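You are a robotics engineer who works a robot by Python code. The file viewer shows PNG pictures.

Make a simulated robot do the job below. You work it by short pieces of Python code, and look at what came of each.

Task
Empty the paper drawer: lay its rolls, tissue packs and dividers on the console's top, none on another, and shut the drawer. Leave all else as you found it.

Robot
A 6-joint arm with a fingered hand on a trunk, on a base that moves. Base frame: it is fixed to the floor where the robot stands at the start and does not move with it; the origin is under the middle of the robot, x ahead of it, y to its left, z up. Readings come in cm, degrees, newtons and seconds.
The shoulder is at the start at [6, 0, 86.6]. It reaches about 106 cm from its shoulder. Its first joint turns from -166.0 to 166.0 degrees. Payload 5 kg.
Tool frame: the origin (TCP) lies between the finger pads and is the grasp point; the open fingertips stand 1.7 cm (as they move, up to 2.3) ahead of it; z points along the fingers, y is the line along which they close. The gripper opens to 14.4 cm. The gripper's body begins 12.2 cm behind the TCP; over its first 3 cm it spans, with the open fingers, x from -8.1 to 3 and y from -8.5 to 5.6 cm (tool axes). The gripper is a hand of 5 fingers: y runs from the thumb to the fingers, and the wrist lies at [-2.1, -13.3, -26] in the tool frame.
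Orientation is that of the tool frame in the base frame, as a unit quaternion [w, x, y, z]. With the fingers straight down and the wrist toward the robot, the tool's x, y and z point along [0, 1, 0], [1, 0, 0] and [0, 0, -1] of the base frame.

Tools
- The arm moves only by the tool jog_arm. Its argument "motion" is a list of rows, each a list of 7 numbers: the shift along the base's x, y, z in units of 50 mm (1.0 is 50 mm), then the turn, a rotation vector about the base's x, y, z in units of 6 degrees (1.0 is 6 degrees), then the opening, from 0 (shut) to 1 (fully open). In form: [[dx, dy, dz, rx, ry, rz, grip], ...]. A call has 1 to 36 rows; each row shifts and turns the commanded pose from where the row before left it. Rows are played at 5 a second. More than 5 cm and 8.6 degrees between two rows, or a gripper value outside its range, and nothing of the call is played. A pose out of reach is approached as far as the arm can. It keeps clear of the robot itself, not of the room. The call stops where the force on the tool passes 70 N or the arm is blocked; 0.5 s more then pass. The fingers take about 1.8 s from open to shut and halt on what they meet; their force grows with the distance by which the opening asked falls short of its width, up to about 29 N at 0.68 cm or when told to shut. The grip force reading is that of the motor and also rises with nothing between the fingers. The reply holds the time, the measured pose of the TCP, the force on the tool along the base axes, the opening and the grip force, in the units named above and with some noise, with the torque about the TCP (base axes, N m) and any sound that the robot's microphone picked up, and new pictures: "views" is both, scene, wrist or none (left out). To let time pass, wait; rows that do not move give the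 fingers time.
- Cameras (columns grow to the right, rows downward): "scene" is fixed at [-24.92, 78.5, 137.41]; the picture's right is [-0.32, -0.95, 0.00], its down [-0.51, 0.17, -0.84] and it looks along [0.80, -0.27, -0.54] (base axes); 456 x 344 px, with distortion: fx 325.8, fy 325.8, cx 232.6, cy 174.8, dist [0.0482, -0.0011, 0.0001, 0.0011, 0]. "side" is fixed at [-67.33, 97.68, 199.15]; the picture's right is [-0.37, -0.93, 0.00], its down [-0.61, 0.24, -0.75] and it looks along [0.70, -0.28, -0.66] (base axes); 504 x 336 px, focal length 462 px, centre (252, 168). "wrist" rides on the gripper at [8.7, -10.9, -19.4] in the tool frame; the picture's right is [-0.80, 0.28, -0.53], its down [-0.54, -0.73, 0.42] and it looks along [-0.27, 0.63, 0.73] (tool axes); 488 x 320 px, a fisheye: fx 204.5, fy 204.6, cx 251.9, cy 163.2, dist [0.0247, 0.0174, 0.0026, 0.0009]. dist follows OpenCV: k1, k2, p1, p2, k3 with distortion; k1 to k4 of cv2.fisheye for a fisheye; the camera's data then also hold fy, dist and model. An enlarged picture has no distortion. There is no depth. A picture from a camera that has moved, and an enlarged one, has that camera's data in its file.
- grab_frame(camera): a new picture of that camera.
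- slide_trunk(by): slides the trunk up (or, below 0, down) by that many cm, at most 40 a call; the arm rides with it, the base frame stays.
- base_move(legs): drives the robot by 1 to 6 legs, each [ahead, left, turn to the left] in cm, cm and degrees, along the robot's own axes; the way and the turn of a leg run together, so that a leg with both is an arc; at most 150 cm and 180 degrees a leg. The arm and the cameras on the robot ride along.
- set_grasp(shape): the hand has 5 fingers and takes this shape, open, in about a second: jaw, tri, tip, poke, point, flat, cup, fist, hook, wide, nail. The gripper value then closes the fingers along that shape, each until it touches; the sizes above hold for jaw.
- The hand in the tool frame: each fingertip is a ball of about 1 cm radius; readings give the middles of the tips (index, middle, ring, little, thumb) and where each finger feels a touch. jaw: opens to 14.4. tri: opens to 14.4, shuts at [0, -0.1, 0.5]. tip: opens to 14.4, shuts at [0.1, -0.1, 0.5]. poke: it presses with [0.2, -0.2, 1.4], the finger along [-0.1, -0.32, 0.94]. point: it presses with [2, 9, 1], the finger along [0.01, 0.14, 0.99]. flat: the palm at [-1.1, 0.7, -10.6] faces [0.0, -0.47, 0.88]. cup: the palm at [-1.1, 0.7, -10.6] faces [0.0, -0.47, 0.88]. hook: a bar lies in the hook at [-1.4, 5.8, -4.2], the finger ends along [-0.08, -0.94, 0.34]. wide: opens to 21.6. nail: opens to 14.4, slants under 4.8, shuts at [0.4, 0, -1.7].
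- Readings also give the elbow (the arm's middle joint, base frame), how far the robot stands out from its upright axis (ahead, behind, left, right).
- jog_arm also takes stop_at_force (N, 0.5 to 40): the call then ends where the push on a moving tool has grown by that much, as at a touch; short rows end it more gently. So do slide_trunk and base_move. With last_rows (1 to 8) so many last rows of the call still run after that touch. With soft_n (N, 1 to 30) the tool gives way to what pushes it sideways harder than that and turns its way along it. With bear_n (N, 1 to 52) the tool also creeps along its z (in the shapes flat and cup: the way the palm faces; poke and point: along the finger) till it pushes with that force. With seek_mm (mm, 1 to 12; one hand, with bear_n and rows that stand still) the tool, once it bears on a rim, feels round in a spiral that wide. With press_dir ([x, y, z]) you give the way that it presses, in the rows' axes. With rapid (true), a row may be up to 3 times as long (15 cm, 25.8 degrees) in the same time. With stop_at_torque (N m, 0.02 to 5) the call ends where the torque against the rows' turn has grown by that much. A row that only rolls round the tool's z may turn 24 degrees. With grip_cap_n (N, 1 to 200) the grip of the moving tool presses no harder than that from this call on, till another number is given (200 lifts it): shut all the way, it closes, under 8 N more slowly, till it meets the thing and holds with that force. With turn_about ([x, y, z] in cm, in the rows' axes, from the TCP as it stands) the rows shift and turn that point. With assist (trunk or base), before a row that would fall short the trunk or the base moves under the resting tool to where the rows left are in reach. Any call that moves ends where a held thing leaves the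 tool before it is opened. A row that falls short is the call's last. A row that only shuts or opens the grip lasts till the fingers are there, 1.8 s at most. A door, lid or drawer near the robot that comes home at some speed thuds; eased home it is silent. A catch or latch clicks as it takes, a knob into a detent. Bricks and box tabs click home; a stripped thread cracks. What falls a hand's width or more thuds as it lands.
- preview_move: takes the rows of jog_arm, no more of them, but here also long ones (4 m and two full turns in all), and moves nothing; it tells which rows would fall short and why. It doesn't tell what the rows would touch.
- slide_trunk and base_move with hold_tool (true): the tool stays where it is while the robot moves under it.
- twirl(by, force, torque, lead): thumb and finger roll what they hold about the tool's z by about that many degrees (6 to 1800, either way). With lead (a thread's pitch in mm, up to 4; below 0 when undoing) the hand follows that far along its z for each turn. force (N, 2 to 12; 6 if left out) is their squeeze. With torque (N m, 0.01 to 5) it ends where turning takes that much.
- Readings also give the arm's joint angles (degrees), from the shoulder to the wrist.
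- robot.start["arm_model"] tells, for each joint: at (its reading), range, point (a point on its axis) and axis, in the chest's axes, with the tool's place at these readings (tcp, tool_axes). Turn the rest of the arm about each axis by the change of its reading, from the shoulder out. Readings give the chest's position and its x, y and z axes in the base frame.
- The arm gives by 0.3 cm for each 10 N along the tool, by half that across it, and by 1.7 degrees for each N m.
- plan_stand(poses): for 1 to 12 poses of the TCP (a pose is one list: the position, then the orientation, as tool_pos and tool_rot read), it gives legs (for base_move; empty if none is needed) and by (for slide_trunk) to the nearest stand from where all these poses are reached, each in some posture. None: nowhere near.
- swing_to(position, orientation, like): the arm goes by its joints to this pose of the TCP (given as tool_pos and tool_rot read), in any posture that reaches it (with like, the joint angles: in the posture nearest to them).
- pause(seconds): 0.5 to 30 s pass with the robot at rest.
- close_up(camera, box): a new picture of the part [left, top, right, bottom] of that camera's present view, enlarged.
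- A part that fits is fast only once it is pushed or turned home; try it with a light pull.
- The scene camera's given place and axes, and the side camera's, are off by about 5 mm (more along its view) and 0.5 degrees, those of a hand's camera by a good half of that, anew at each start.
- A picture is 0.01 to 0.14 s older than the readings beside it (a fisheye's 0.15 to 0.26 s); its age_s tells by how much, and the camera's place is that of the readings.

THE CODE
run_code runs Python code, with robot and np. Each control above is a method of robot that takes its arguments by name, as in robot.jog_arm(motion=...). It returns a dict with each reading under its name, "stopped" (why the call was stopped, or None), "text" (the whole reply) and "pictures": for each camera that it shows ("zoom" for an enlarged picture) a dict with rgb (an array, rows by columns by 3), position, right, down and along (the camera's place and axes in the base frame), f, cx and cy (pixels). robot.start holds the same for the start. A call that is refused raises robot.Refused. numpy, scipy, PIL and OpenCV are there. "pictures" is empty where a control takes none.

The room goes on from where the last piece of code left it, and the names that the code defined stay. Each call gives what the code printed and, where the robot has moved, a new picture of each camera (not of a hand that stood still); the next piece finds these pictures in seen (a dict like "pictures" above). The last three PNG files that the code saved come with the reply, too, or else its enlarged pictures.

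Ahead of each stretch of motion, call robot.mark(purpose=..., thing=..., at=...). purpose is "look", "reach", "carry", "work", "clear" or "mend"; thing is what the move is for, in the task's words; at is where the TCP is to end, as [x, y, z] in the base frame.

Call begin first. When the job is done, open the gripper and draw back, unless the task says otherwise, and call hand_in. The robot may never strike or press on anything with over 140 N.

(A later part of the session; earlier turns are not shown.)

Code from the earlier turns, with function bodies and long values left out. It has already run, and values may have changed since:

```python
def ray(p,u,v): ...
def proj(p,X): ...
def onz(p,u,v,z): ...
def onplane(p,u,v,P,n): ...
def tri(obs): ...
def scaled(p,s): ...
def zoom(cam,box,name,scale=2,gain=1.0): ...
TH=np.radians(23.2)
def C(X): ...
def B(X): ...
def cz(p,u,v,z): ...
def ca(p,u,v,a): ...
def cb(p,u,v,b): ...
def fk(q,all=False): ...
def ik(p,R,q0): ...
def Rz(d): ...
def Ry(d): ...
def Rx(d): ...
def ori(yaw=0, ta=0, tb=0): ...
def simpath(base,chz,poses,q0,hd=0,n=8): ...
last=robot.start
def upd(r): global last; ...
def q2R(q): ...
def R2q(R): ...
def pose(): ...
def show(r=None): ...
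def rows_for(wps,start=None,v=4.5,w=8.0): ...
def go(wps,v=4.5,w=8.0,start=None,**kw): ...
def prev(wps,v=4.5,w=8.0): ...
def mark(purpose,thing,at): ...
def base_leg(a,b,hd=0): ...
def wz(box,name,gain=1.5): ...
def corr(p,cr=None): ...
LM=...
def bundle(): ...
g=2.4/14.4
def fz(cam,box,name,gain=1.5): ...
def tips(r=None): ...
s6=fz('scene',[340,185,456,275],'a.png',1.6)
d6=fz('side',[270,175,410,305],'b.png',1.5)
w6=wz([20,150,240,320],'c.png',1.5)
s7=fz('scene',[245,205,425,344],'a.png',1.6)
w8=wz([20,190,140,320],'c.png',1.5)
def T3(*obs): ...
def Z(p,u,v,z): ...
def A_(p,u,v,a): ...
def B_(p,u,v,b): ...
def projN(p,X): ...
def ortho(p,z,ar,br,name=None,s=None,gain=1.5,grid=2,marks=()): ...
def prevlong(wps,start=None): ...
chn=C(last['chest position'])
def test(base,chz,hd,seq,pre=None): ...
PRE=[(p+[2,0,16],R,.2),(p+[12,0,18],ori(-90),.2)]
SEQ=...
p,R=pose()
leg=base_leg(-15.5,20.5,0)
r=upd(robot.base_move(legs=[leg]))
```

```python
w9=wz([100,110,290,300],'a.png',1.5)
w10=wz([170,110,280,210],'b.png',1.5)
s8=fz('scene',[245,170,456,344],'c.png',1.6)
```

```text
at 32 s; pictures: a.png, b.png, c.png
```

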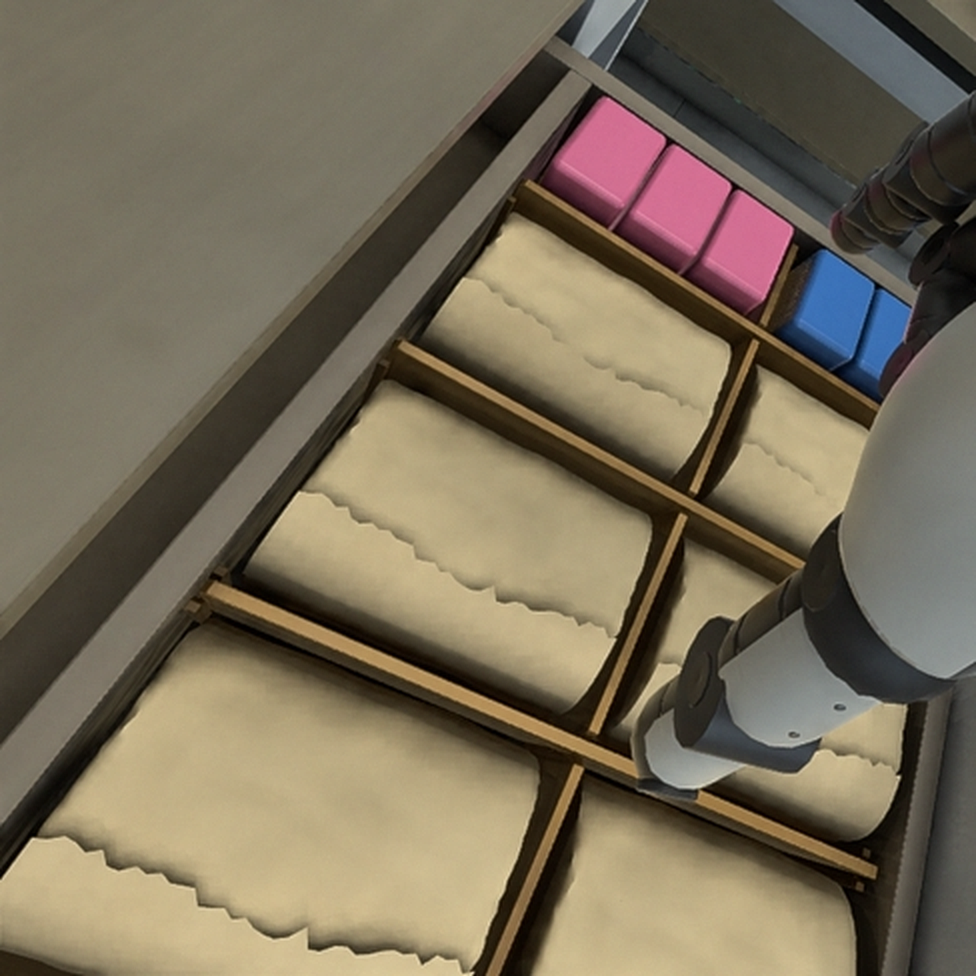

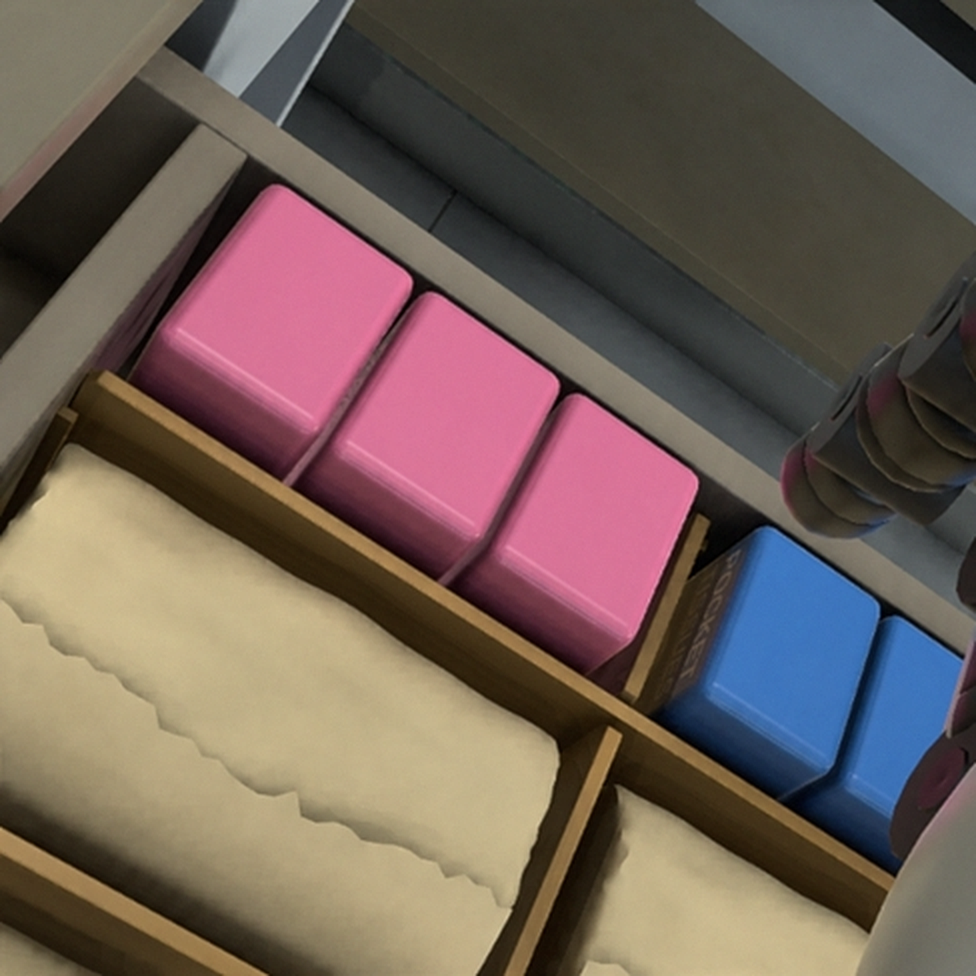

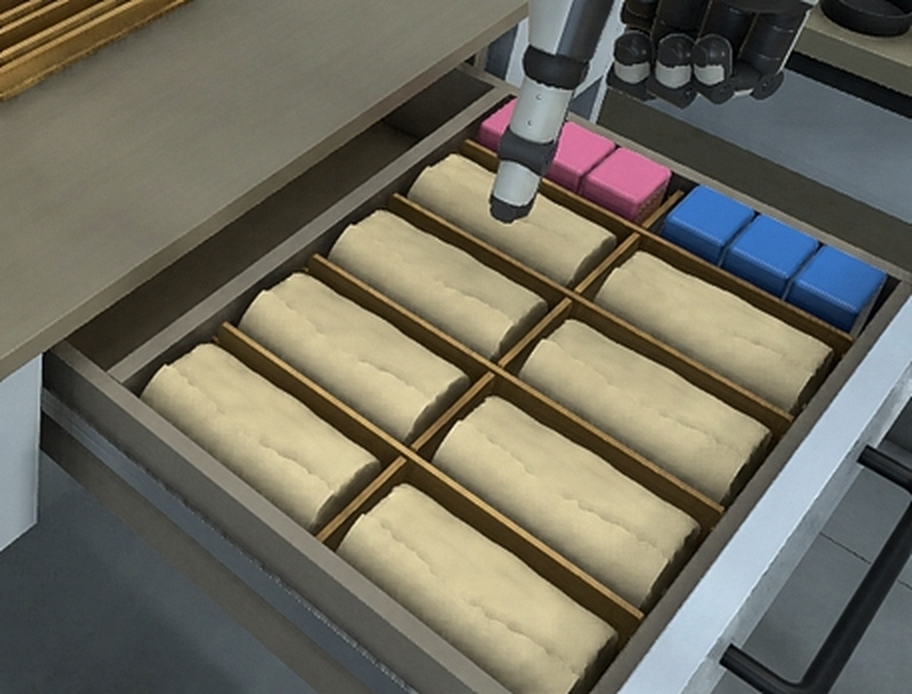

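```python
LM['ox1']=[(s6,447,330),(d6,654,181),(w6,277,455)]
LM['ox2']=[(s6,317,456),(d6,575,250),(w6,556,530),(s7,675,196)]
LM['ox3']=[(s6,168,597),(d6,493,324),(w6,766,588),(s7,580,288)]
LM['ofar3']=[(s7,354,146),(w6,578,889),(d6,342,221)]
LM['x1']=[(w9,760,335),(s8,642,230),(w10,618,716)]
LM['x2']=[(w9,690,505),(s8,571,294)]
LM['x3']=[(w9,587,750),(s8,496,369)]
LM['far2']=[(w9,397,345),(s8,394,196)]
LM['far3']=[(w9,210,588),(s8,315,257)]
LM['near3']=[(w9,875,873),(s8,721,512)]
LM['part']=[(w10,247,153),(s6,194,66)]
LM['longR']=[(w10,703,518),(s6,525,255)]
L=bundle()
print('pink1 near-left top',T3((w10,630,628),(s6,441,272),(w6,157,520)))
print('pink2 near-left top',T3((w10,478,527),(s6,329,215)))
print('roll flap',T3((w9,617,635),(s7,598,237)),T3((w9,300,491),(s7,399,106)))
```

```text
{'scene': array([0.7 , 0.07, 0.11, 0.15, 0.08, 0.1 ]), 'side': array([ 0.18, -0.14,  0.19,  0.16,  0.04,  0.11]), 'wrist': array([-0.26,  0.48,  0.45, -0.02, -0.07,  0.13])} rms 0.43367821385361754
legR [71.26  0.55 86.04] [0.8, 1.3, 1.6]
legL [71.27  1.58 86.16] [1.3, 1.6, 0.9]
rackFR [59.73 10.   86.07] [0.6, 0.1, 1.8]
racktop [60.    9.99 88.18] [0.9, 0.2, 2.8]
stand [71.12 -0.47 96.93] [0.5, 0.7, 0.4, 2.0]
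cardc [71.92  1.08 98.14] [1.1, 0.9, 1.8, 1.9]
hL [42.91 29.95 77.16] [0.6, 0.4, 3.8, 1.9]
hR [42.94 11.99 77.09] [0.4, 0.8, 1.2, 0.3]
gapT [43.21 45.78 84.  ] [0.5, 0.6, 0.1]
gapB [43.1  45.8  70.03] [1.0, 1.6, 0.8]
rackFL [59.52 66.7  86.44] [0.3, 0.8, 1.0]
BL [90.71 68.18 86.21] [1.5, 3.0, 1.3]
standFL [71.1  41.55 86.7 ] [1.0, 0.4, 5.5]
BR [ 91.07 -26.52  85.88] [0.2, 0.7]
FLu [43.18 68.1  84.34] [0.3, 0.8, 0.5]
ring [ 37.67 -31.92  80.93] [2.1, 1.1, 1.3]
ox1 [27.96  6.12 79.35] [0.5, 1.5, 0.3]
ox2 [27.95 15.17 79.4 ] [1.5, 1.4, 0.3, 1.3]
ox3 [27.93 24.21 79.5 ] [0.6, 1.1, 0.9, 0.1]
ofar3 [40.69 24.18 79.55] [0.9, 1.0, 0.8]
x1 [27.84  6.78 79.82] [1.2, 1.6, 5.2]
x2 [27.9  15.73 79.99] [1.9, 0.8]
x3 [27.83 24.51 79.83] [0.3, 0.2]
far2 [40.62 15.62 79.7 ] [0.9, 0.6]
far3 [40.54 24.5  79.72] [0.7, 0.6]
near3 [15.06 24.49 79.66] [0.9, 0.4]
part [40.95  0.46 80.71] [1.3, 0.3]
longR [27.84  0.75 79.71] [1.0, 0.2]
pink1 near-left top (array([28.86,  5.25, 80.75]), [0.15, 0.11, 0.12])
pink2 near-left top (array([32.84,  5.73, 81.19]), [0.03, 0.03])
roll flap (array([28.7 , 21.19, 80.15]), [0.17, 0.17]) (array([40.12, 21.44, 80.95]), [0.02, 0.02])
at 32 s; pictures: none, as the robot has not moved
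```

```python
def ok(r=None):
    r=r or last
    return (not r['stopped']) and 'out of reach' not in r['text']
RL=ori(-90)
go([((29.4,15.3,82.5),RL,1.5/14.4,1.5)]+[(None,None,1.5/14.4)]*3)
print(last['fingertips'])
w11=wz([190,160,300,270],'a.png',1.8)
s9=fz('scene',[320,180,410,260],'b.png',1.8)
d9=fz('side',[305,170,385,240],'c.png',1.8)
```

```text
t 36.6 stopped None | tcp [29.4  15.38 82.51] y [ 0. -1.  0.] z [ 0. -0. -1.] | F [ 0.72 -0.09 -0.4 ] T [0.01 0.03 0.02] | w 1.97 gf 4.4
   q [-12.8, -7.0, 0.0, 126.4, -63.6, 87.9, 92.2] chest [-15.21  20.5   89.7 ]
   > mean force: [0.22, -0.14, -0.23]
   > joints allow a turn about the tool's z of: [140.0, -60.0]
[[0.49, 1.6, -1.76], [-1.14, -0.5, -6.79], [-3.55, -0.99, -7.9], [-5.19, -1.13, -8.78], [0.31, -2.17, -1.89]]
at 37 s; pictures: scene, wrist, side, a.png, b.png, c.png
```

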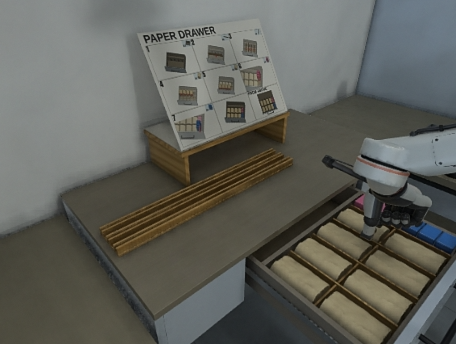

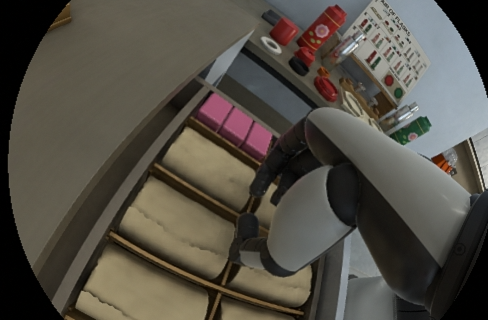

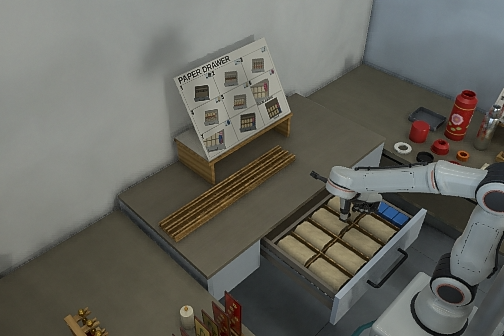

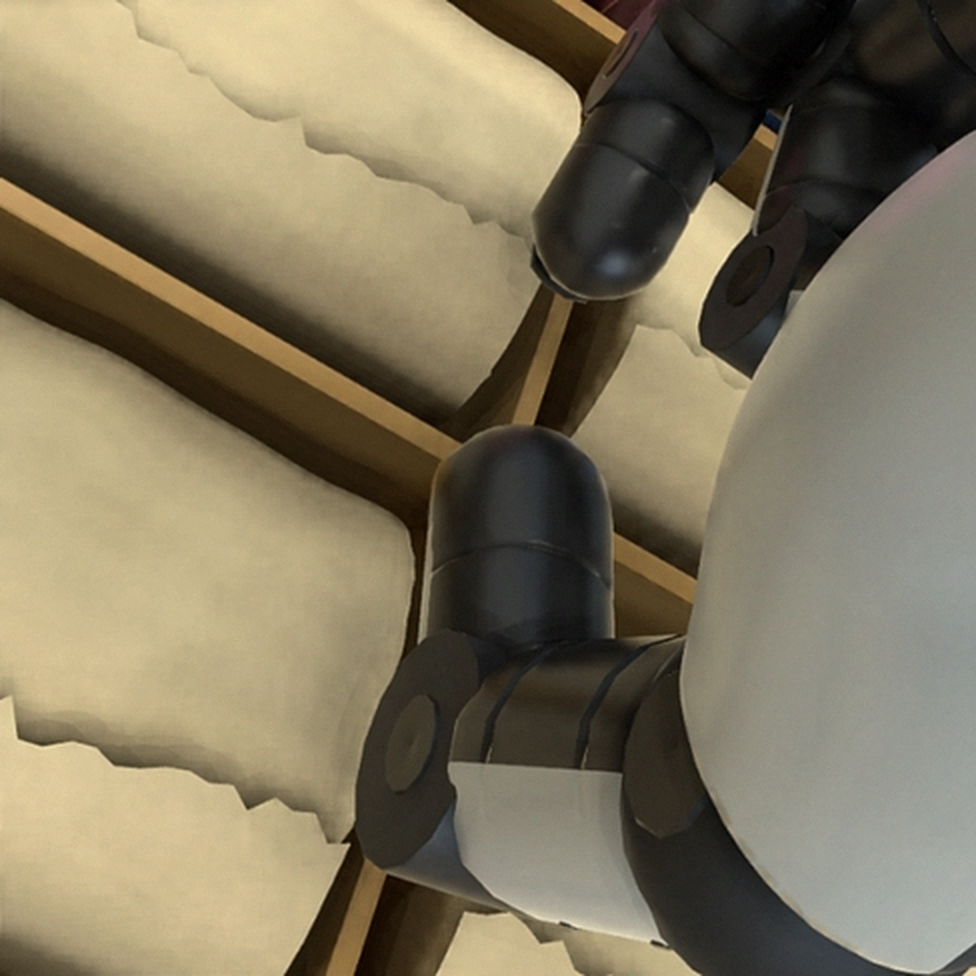

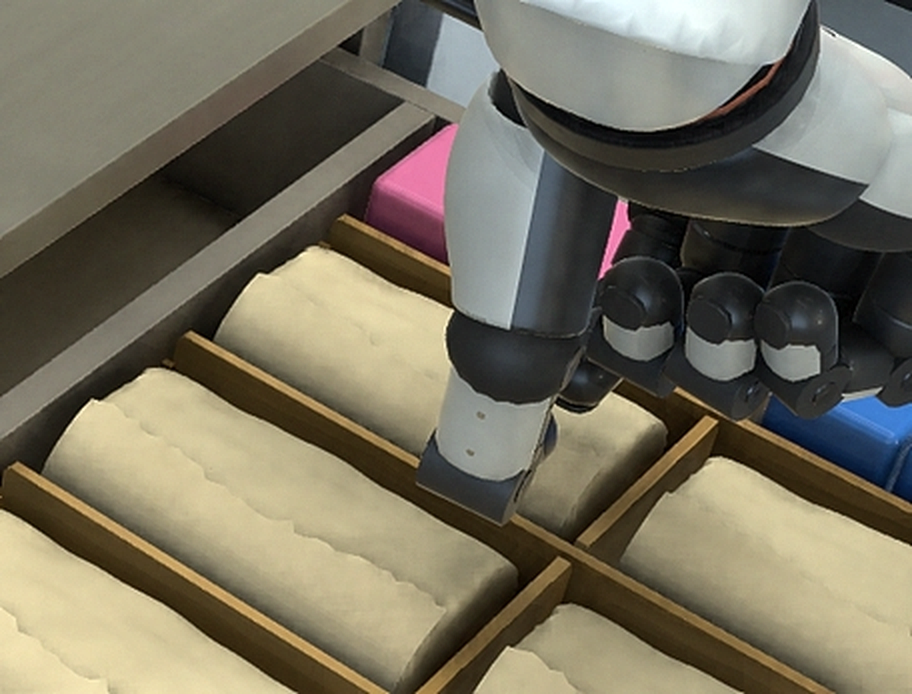

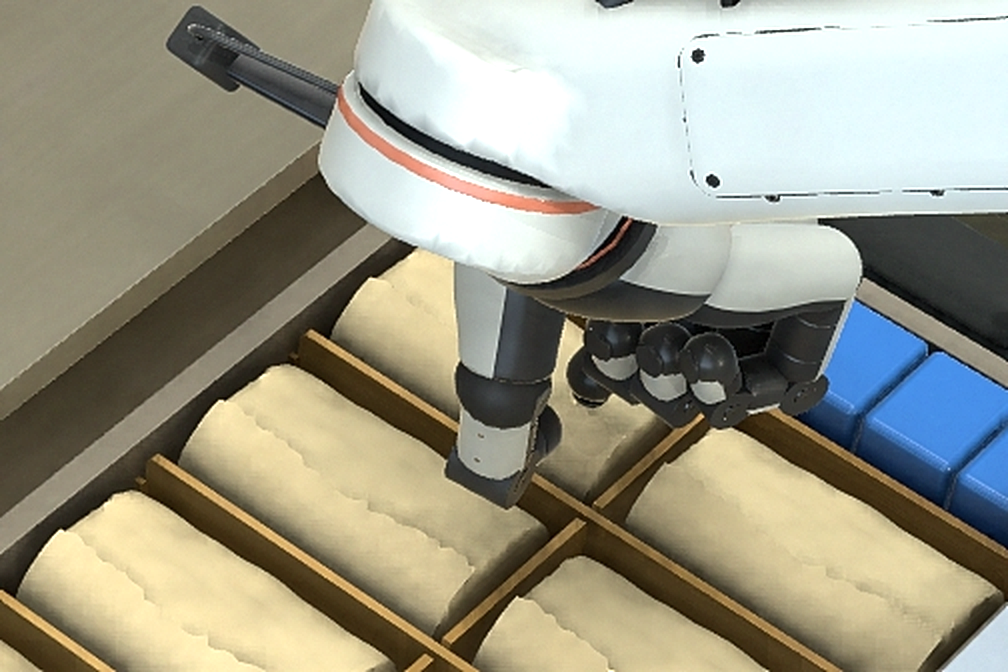

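```python
def toolpt(p,u,v,axis,val):
    o,d=ray(corr(p),u,v); t,R=p['tool']; o=R.T@(o-t); d=R.T@d
    return o+d*(val-o[axis])/d[axis]
print('thumb IP disc',toolpt(w11,410,745,0,1.3),' tip ball',toolpt(w11,521,512,0,0.31))
print('index DIP disc',toolpt(w11,622,55,0,1.4),' tip ball',toolpt(w11,606,225,0,0.49),'nail',toolpt(w11,565,295,0,0.49))
print('proj tips',[proj(corr(w11),t).round() for t in tips()])
for uv in [(20,200),(250,333),(440,445),(660,572)]: print('div',Z(w11,*uv,79.5),Z(w11,*uv,79.8))
for uv in [(555,320),(528,410),(365,900)]: print('long',Z(w11,*uv,79.6))
print('x2',T3((s9,573,552),(d9,592,513),(w9,690,505),(w6,556,530)))
print('ball radius',np.linalg.norm(toolpt(w11,432,520,2,-1.89)-toolpt(w11,611,520,2,-1.89))/2)
ortho(w11,79.6,(24,36),(8,24),'a.png',grid=1)
# roll end profile
for uv in [(372,455),(400,480),(440,500),(480,512),(520,502),(570,480),(345,425)]: print('end',A_(w8,*uv,28.6))
```

```text
thumb IP disc [ 1.3  -5.9  -3.58]  tip ball [ 0.31 -2.64 -2.28]
index DIP disc [ 1.4   3.36 -3.17]  tip ball [ 0.49  1.39 -2.43] nail [ 0.49  0.46 -1.9 ]
proj tips [array([583., 229.]), array([904., 309.]), array([1140.,  431.]), array([1319.,  498.]), array([516., 483.])]
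div [36.15 15.25 79.5 ] [36.17 15.39 79.8 ]
div [32.3  15.25 79.5 ] [32.38 15.39 79.8 ]
div [28.84 15.28 79.5 ] [28.96 15.43 79.8 ]
div [24.51 15.28 79.5 ] [24.69 15.43 79.8 ]
long [27.72 12.37 79.6 ]
long [27.67 14.06 79.6 ]
long [27.67 21.42 79.6 ]
x2 (array([27.79, 15.31, 79.58]), [0.12, 0.1, 0.25, 0.17])
ball radius 1.2692565061274976
end [28.6   8.57 79.93]
end [28.6   9.63 80.32]
end [28.6  10.86 80.54]
end [28.6  11.97 80.61]
end [28.6  12.78 80.19]
end [28.6  13.74 79.38]
end [28.6   7.4  79.42]
at 37 s; pictures: a.png
```

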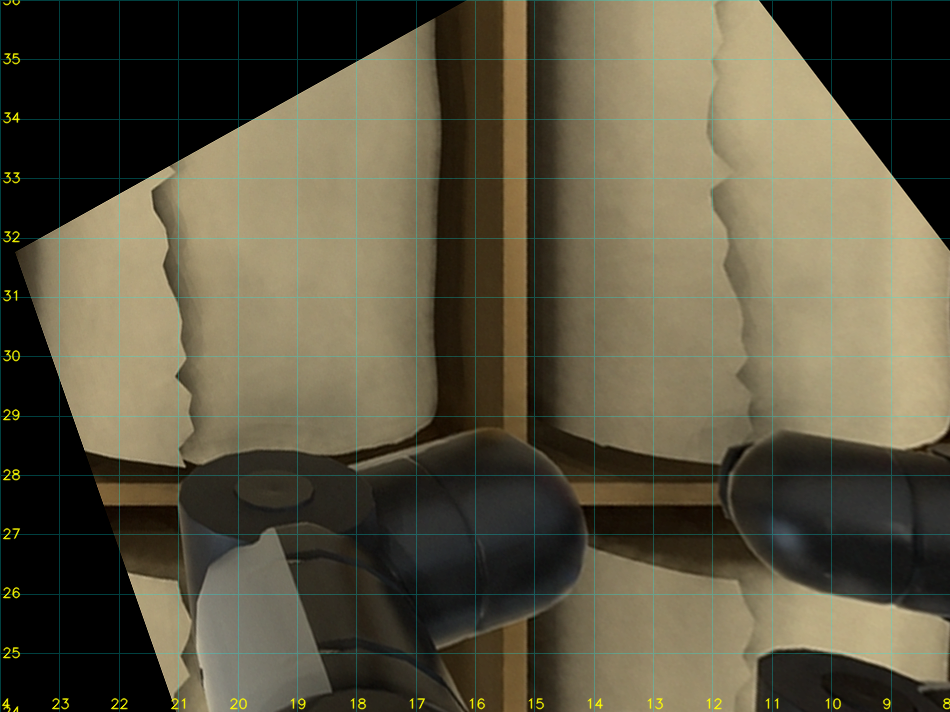

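```python
gn=0.7/14.4
go([((29.4,15.15,80.6),RL,gn,0.7),((29.4,15.15,77.6),RL,gn,0.3)],stop_at_force=5)
print(last['fingertips'])
w12=wz([190,160,300,270],'a.png',1.8)
s10=fz('scene',[335,205,395,255],'b.png',1.8)
```

```text
t 39.9 stopped stopped in row 13: the force on the tool changed by as much as was asked; the commanded pose now lies on the row's line, as far along as the tool got | tcp [29.29 15.09 78.18] y [-0. -1. -0.] z [-0.  0. -1.] | F [-0.47 -0.34  4.5 ] T [ 0.02 -0.02 -0.04] | w 0.68 gf 0.0
   q [-12.1, -3.4, 0.0, 129.3, -62.2, 81.1, 98.2] chest [-15.23  20.51  89.7 ]
   > joints allow a turn about the tool's z of: [140.0, -60.0]
   > stopped in row 13: the force on the tool changed by as much as was asked; the commanded pose now lies on the row's line, as far along as the tool got
[[0.48, 1.31, -1.6], [-1.13, -0.61, -6.68], [-3.55, -0.99, -7.9], [-5.23, -1.19, -8.82], [0.37, -1.46, -1.74]]
at 40 s; pictures: scene, wrist, side, a.png, b.png
```

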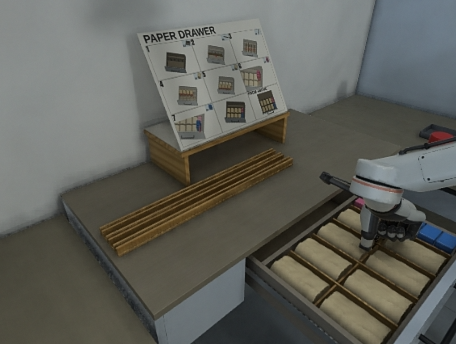

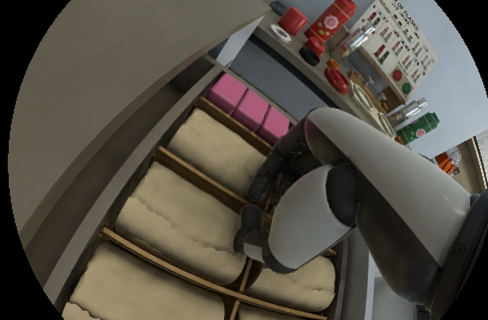

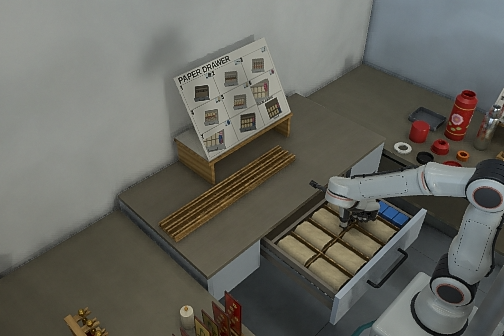

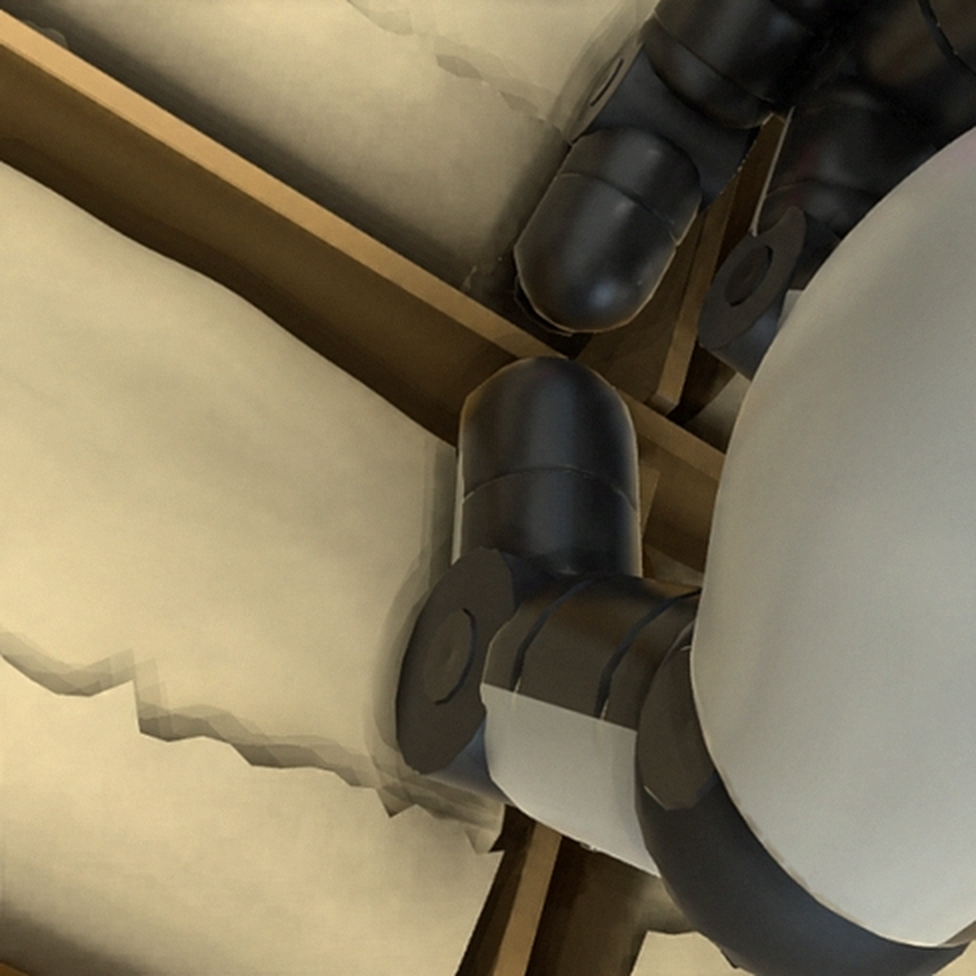

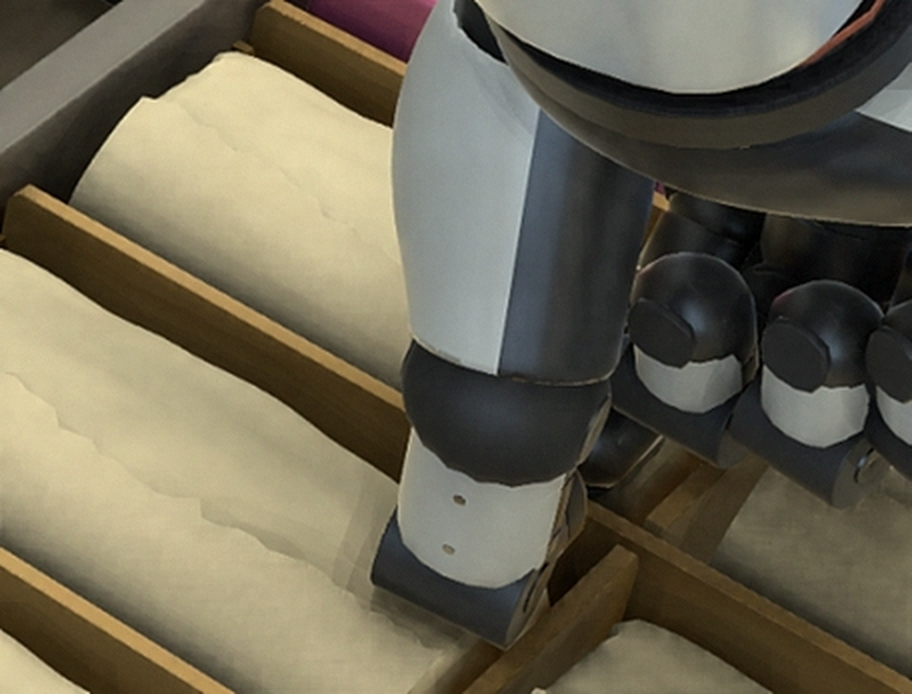

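```python
go([(None,None,0)]*3,grip_cap_n=12,bear_n=4)
print(last['fingertips'])
w13=wz([215,175,285,245],'a.png',1.8)
```

```text
t 41.4 stopped None | tcp [29.3  15.14 78.22] y [-0. -1. -0.] z [-0.  0. -1.] | F [-0.54  0.01  4.6 ] T [ 0.02 -0.05 -0.02] | w 0.0 gf 10.2
   q [-12.2, -3.4, 0.0, 129.2, -62.2, 81.3, 98.2] chest [-15.23  20.51  89.71]
   > mean force: [-0.86, -0.14, 4.23]
   > touch: [[0.17, 0.0, -1.05], -, -, -, [0.0, -0.24, -1.01]]
   > joints allow a turn about the tool's z of: [140.0, -60.0]
[[0.46, 0.87, -1.58], [-1.2, -0.43, -7.62], [-3.44, -0.99, -8.7], [-5.19, -1.0, -9.47], [0.3, -1.13, -1.81]]
at 41 s; pictures: scene, wrist, side, a.png
```

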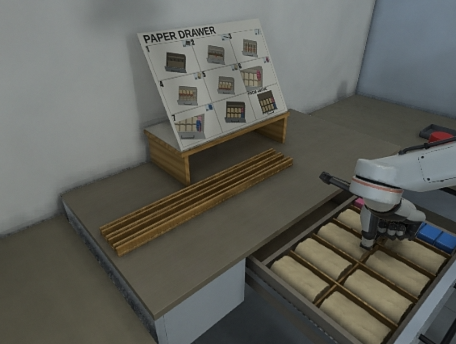

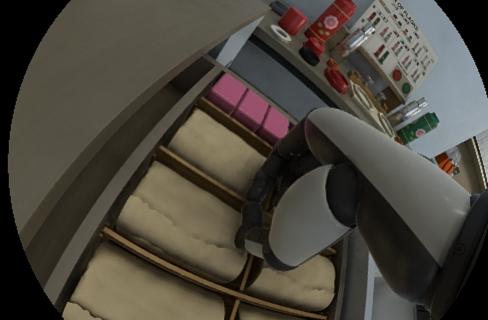

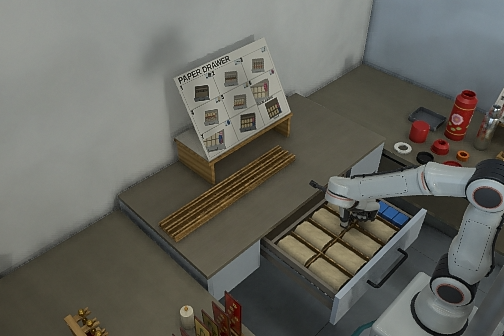

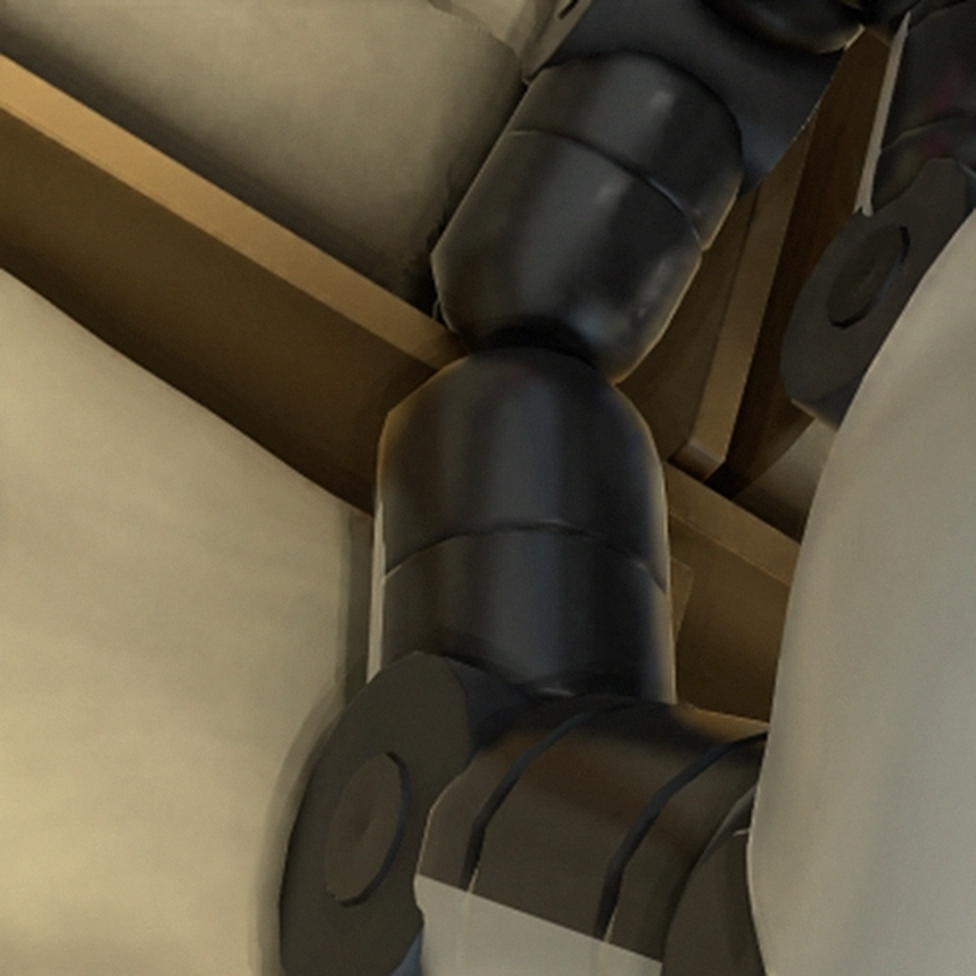

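```python
mark('carry','divider',[82,-13,91])
p,R=pose()
go([(p+[0,0,1.2],RL,0,0.4),(p+[0,0,4.5],RL,0,0.8)])
print(last['fingertips'])
w14=wz([110,110,300,300],'a.png',1.6)
s11=fz('scene',[320,180,456,310],'b.png',1.8)
```

```text
t 43.3 stopped None | tcp [29.31 14.96 82.55] y [-0. -1. -0.] z [-0.  0. -1.] | F [ 0.39  0.16 -0.8 ] T [ 0.01  0.01 -0.01] | w 0.0 gf 11.6
   q [-12.1, -7.0, 0.0, 126.0, -63.3, 88.0, 91.1] chest [-15.22  20.51  89.7 ]
   > touch: [[0.25, 0.08, -0.98], -, -, -, [0.02, -0.34, -0.89]]
   > joints allow a turn about the tool's z of: [140.0, -60.0]
[[0.6, 0.77, -1.68], [-1.18, -0.33, -8.27], [-3.67, -0.6, -9.28], [-5.2, -0.71, -9.94], [0.3, -1.13, -1.81]]
at 43 s; pictures: scene, wrist, side, a.png, b.png
```

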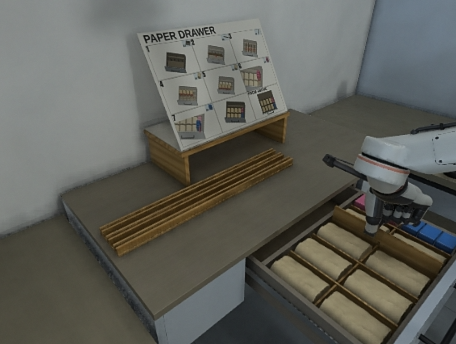

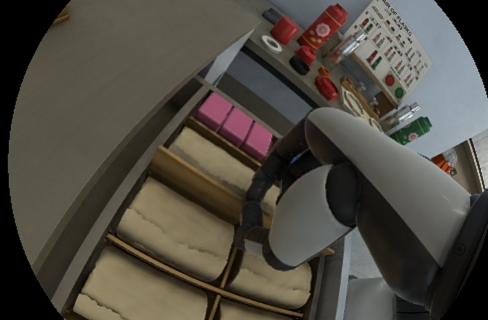

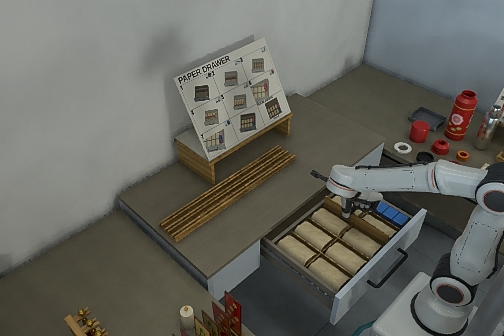

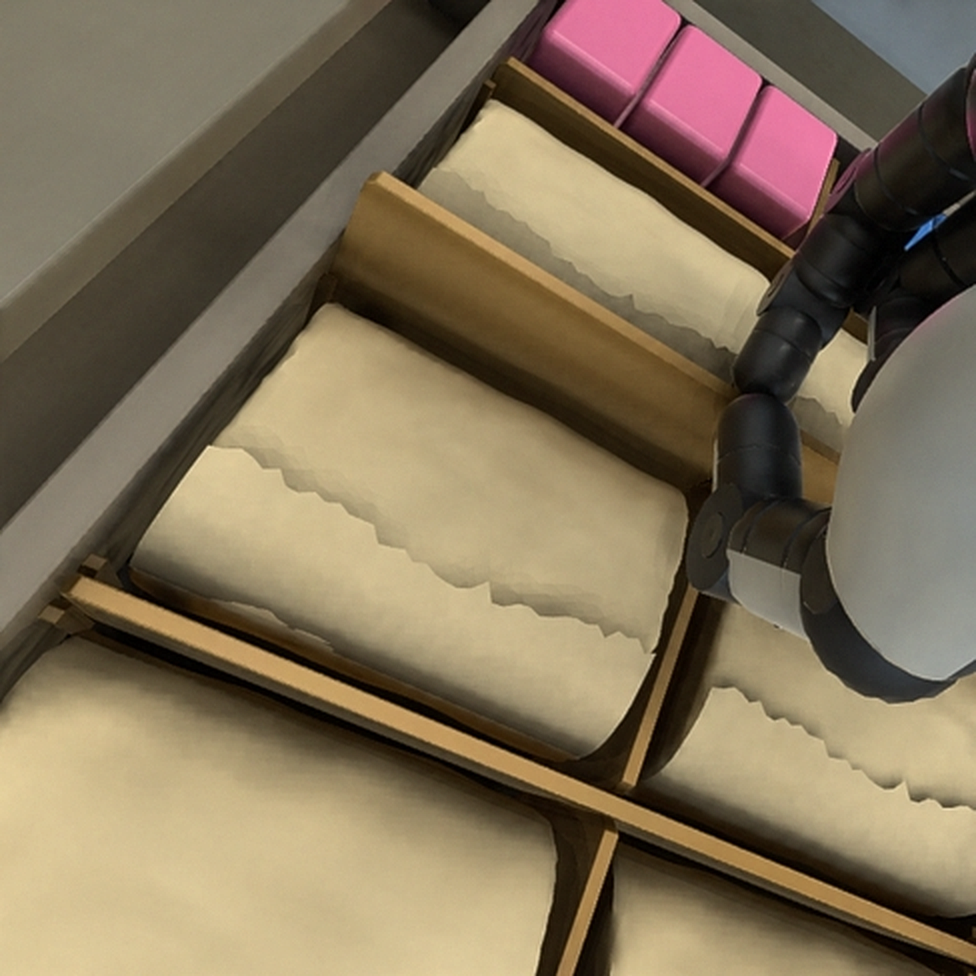

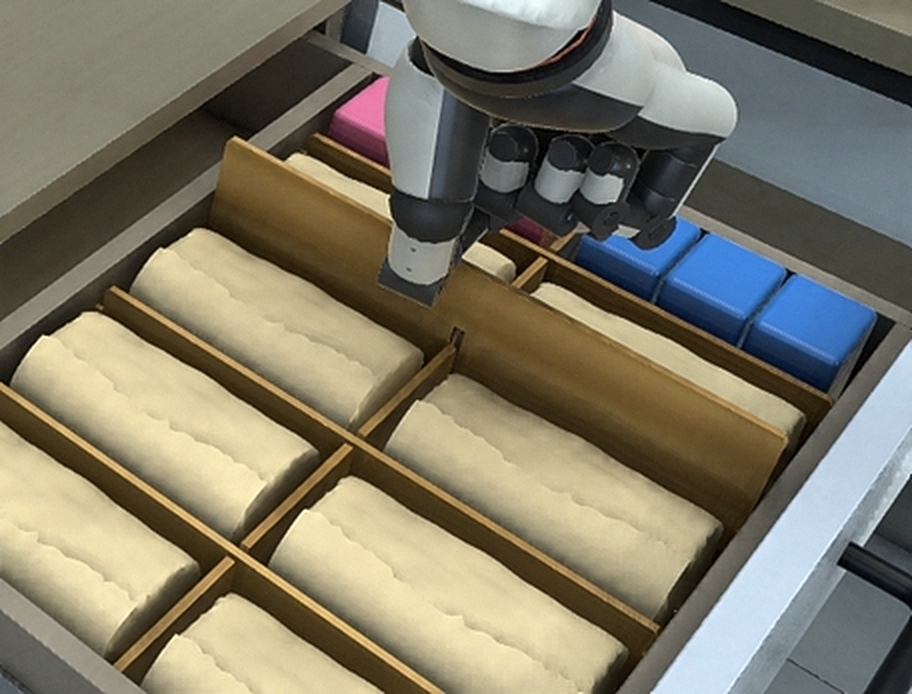

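```python
p,R=pose()
go([((p[0],15.05,86.5),RL,0,1.0),((p[0],15.05,95),RL,0,1.7),((p[0],15.05,96),RL,0,1.0)])
print(last['fingertips'])
w15=wz([110,110,330,320],'a.png',1.6)
s12=fz('scene',[320,130,456,270],'b.png',1.8)
d12=fz('side',[300,130,410,230],'c.png',1.8)
```

```text
t 45.8 stopped None | tcp [29.36 15.1  95.96] y [-0. -1. -0.] z [-0.  0. -1.] | F [ 0.24  0.55 -0.7 ] T [-0.02 -0.02  0.02] | w 0.0 gf 12.2
   q [-12.2, -12.5, 0.0, 112.0, -70.8, 108.9, 70.5] chest [-15.21  20.5   89.7 ]
   > touch: [[0.11, 0.13, -0.87], -, -, -, [0.0, -0.35, -0.91]]
   > joints allow a turn about the tool's z of: [80.0, -40.0]
[[0.6, 0.77, -1.68], [-1.18, -0.33, -8.27], [-3.67, -0.6, -9.28], [-5.2, -0.71, -9.94], [0.3, -1.13, -1.81]]
at 46 s; pictures: scene, wrist, side, a.png, b.png, c.png
```

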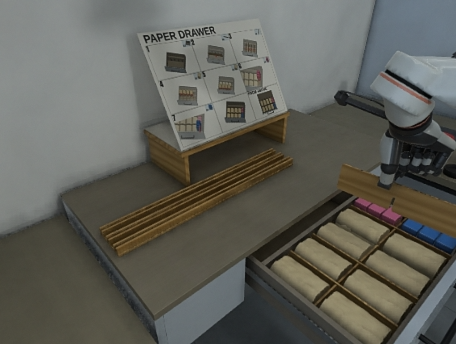

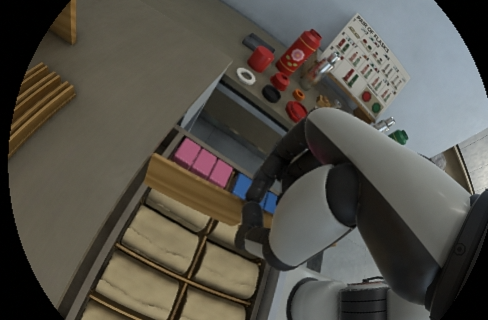

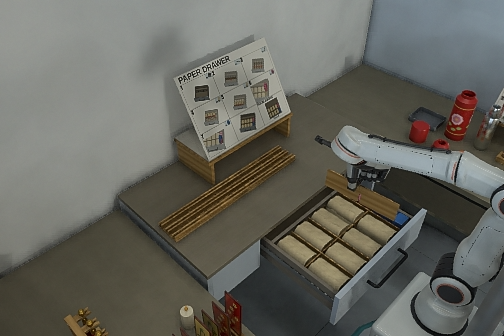

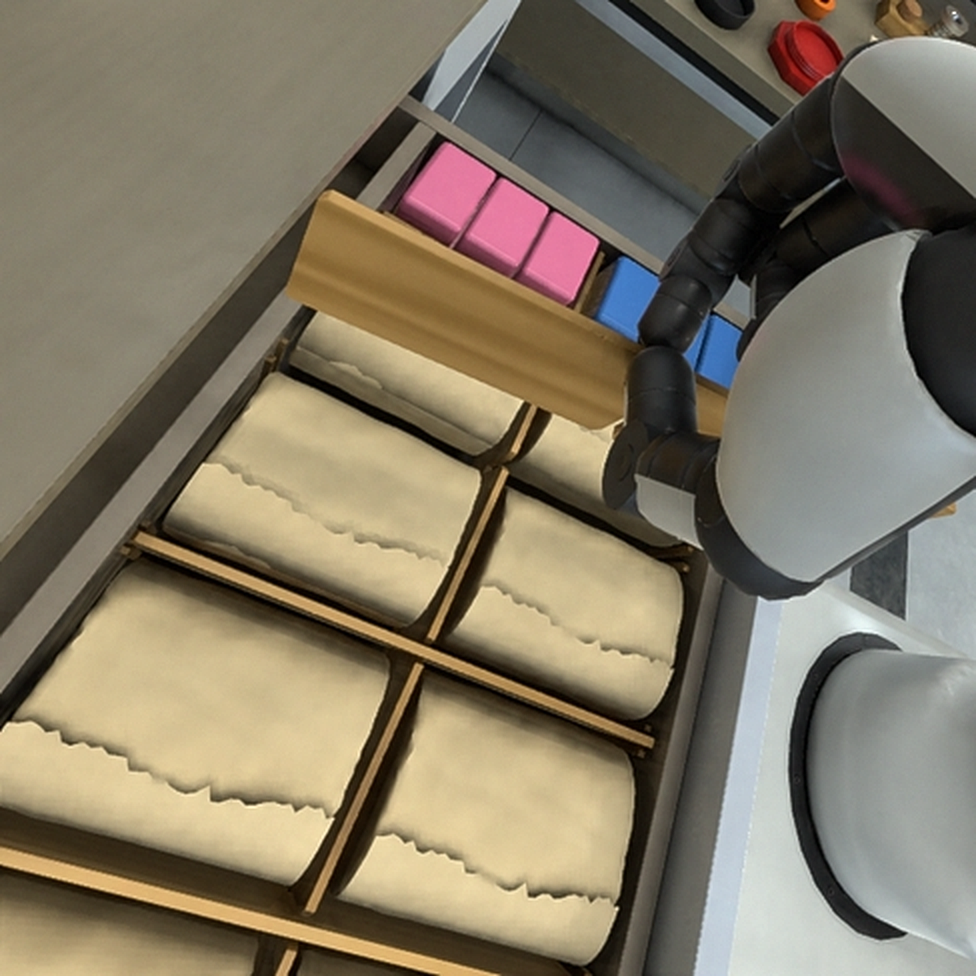

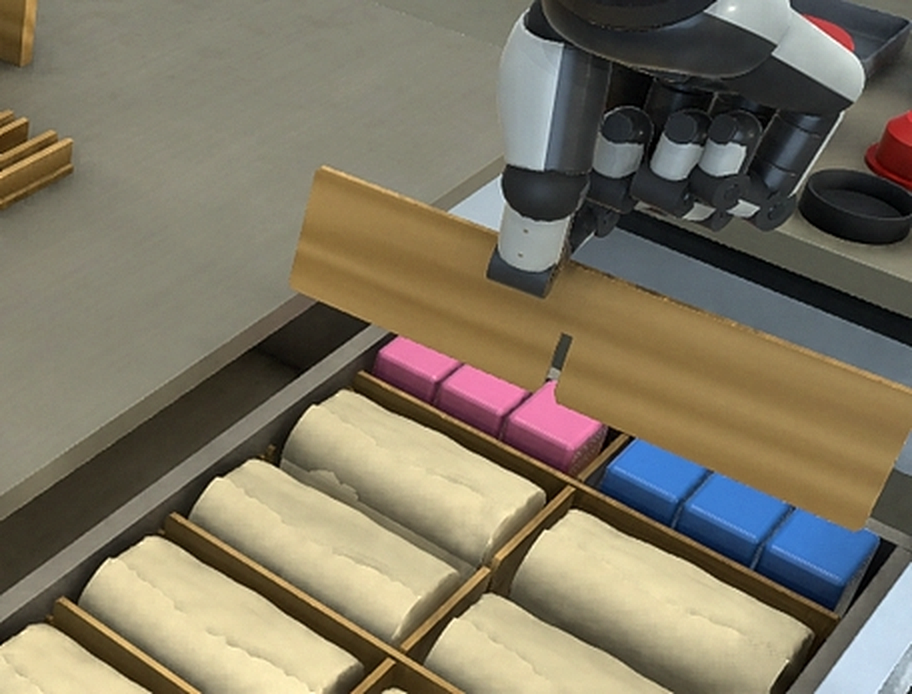

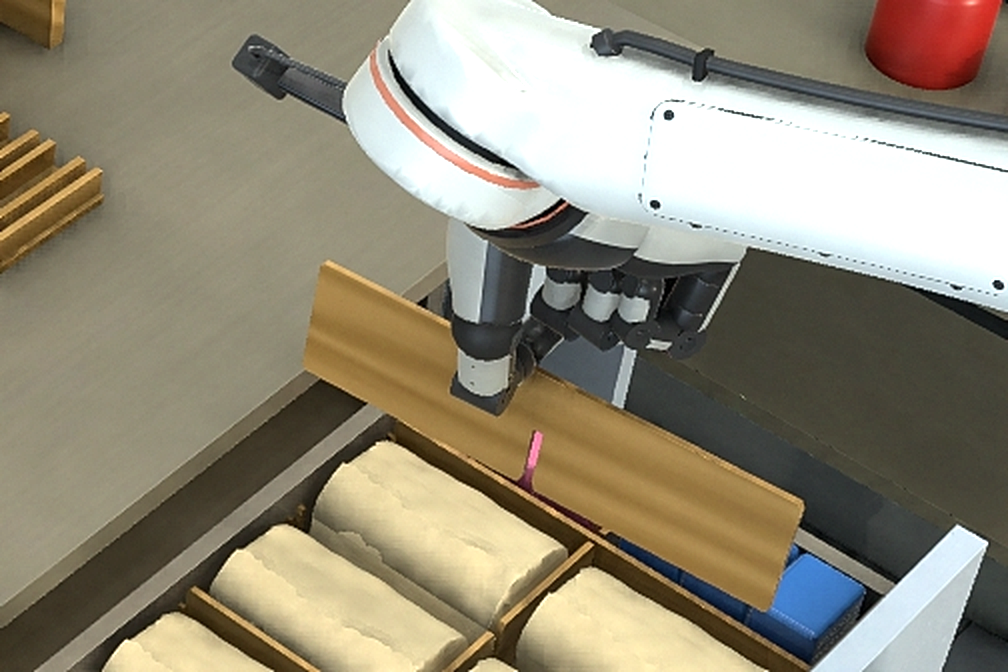

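```python
p,R=pose()
for nm,o in dict(farTop=[(w15,324,192),(s12,321,168),(d12,327,262)],farBot=[(w15,287,293),(s12,290,287),(d12,303,369)]).items():
    X,e=T3(*o); print(nm,X,e,R.T@(X-p))
for nm,o in dict(nearBot=(s12,866,528),nearBot2=(d12,766,611),nearTop=(d12,801,503),farTop=(d12,325,264),farBot=(d12,303,369)).items():
    X=B_(*o,15.35); print(nm,X,R.T@(X-p))
w16=wz([10,0,250,170],'a.png',1.6)
```

```text
farTop [40.8  15.99 97.05] [0.13, 0.03, 0.1] [11.43 -0.92 -1.1 ]
farBot [40.77 16.66 90.29] [0.03, 0.03, 0.03] [11.41 -1.56  5.67]
nearBot [14.67 15.35 91.21] [-14.69  -0.19   4.76]
nearBot2 [14.62 15.35 91.29] [-14.74  -0.19   4.69]
nearTop [14.49 15.35 98.58] [-14.88  -0.22  -2.6 ]
farTop [41.2  15.35 96.32] [11.83 -0.28 -0.37]
farBot [41.61 15.35 88.81] [12.26 -0.24  7.14]
at 46 s; pictures: a.png
```

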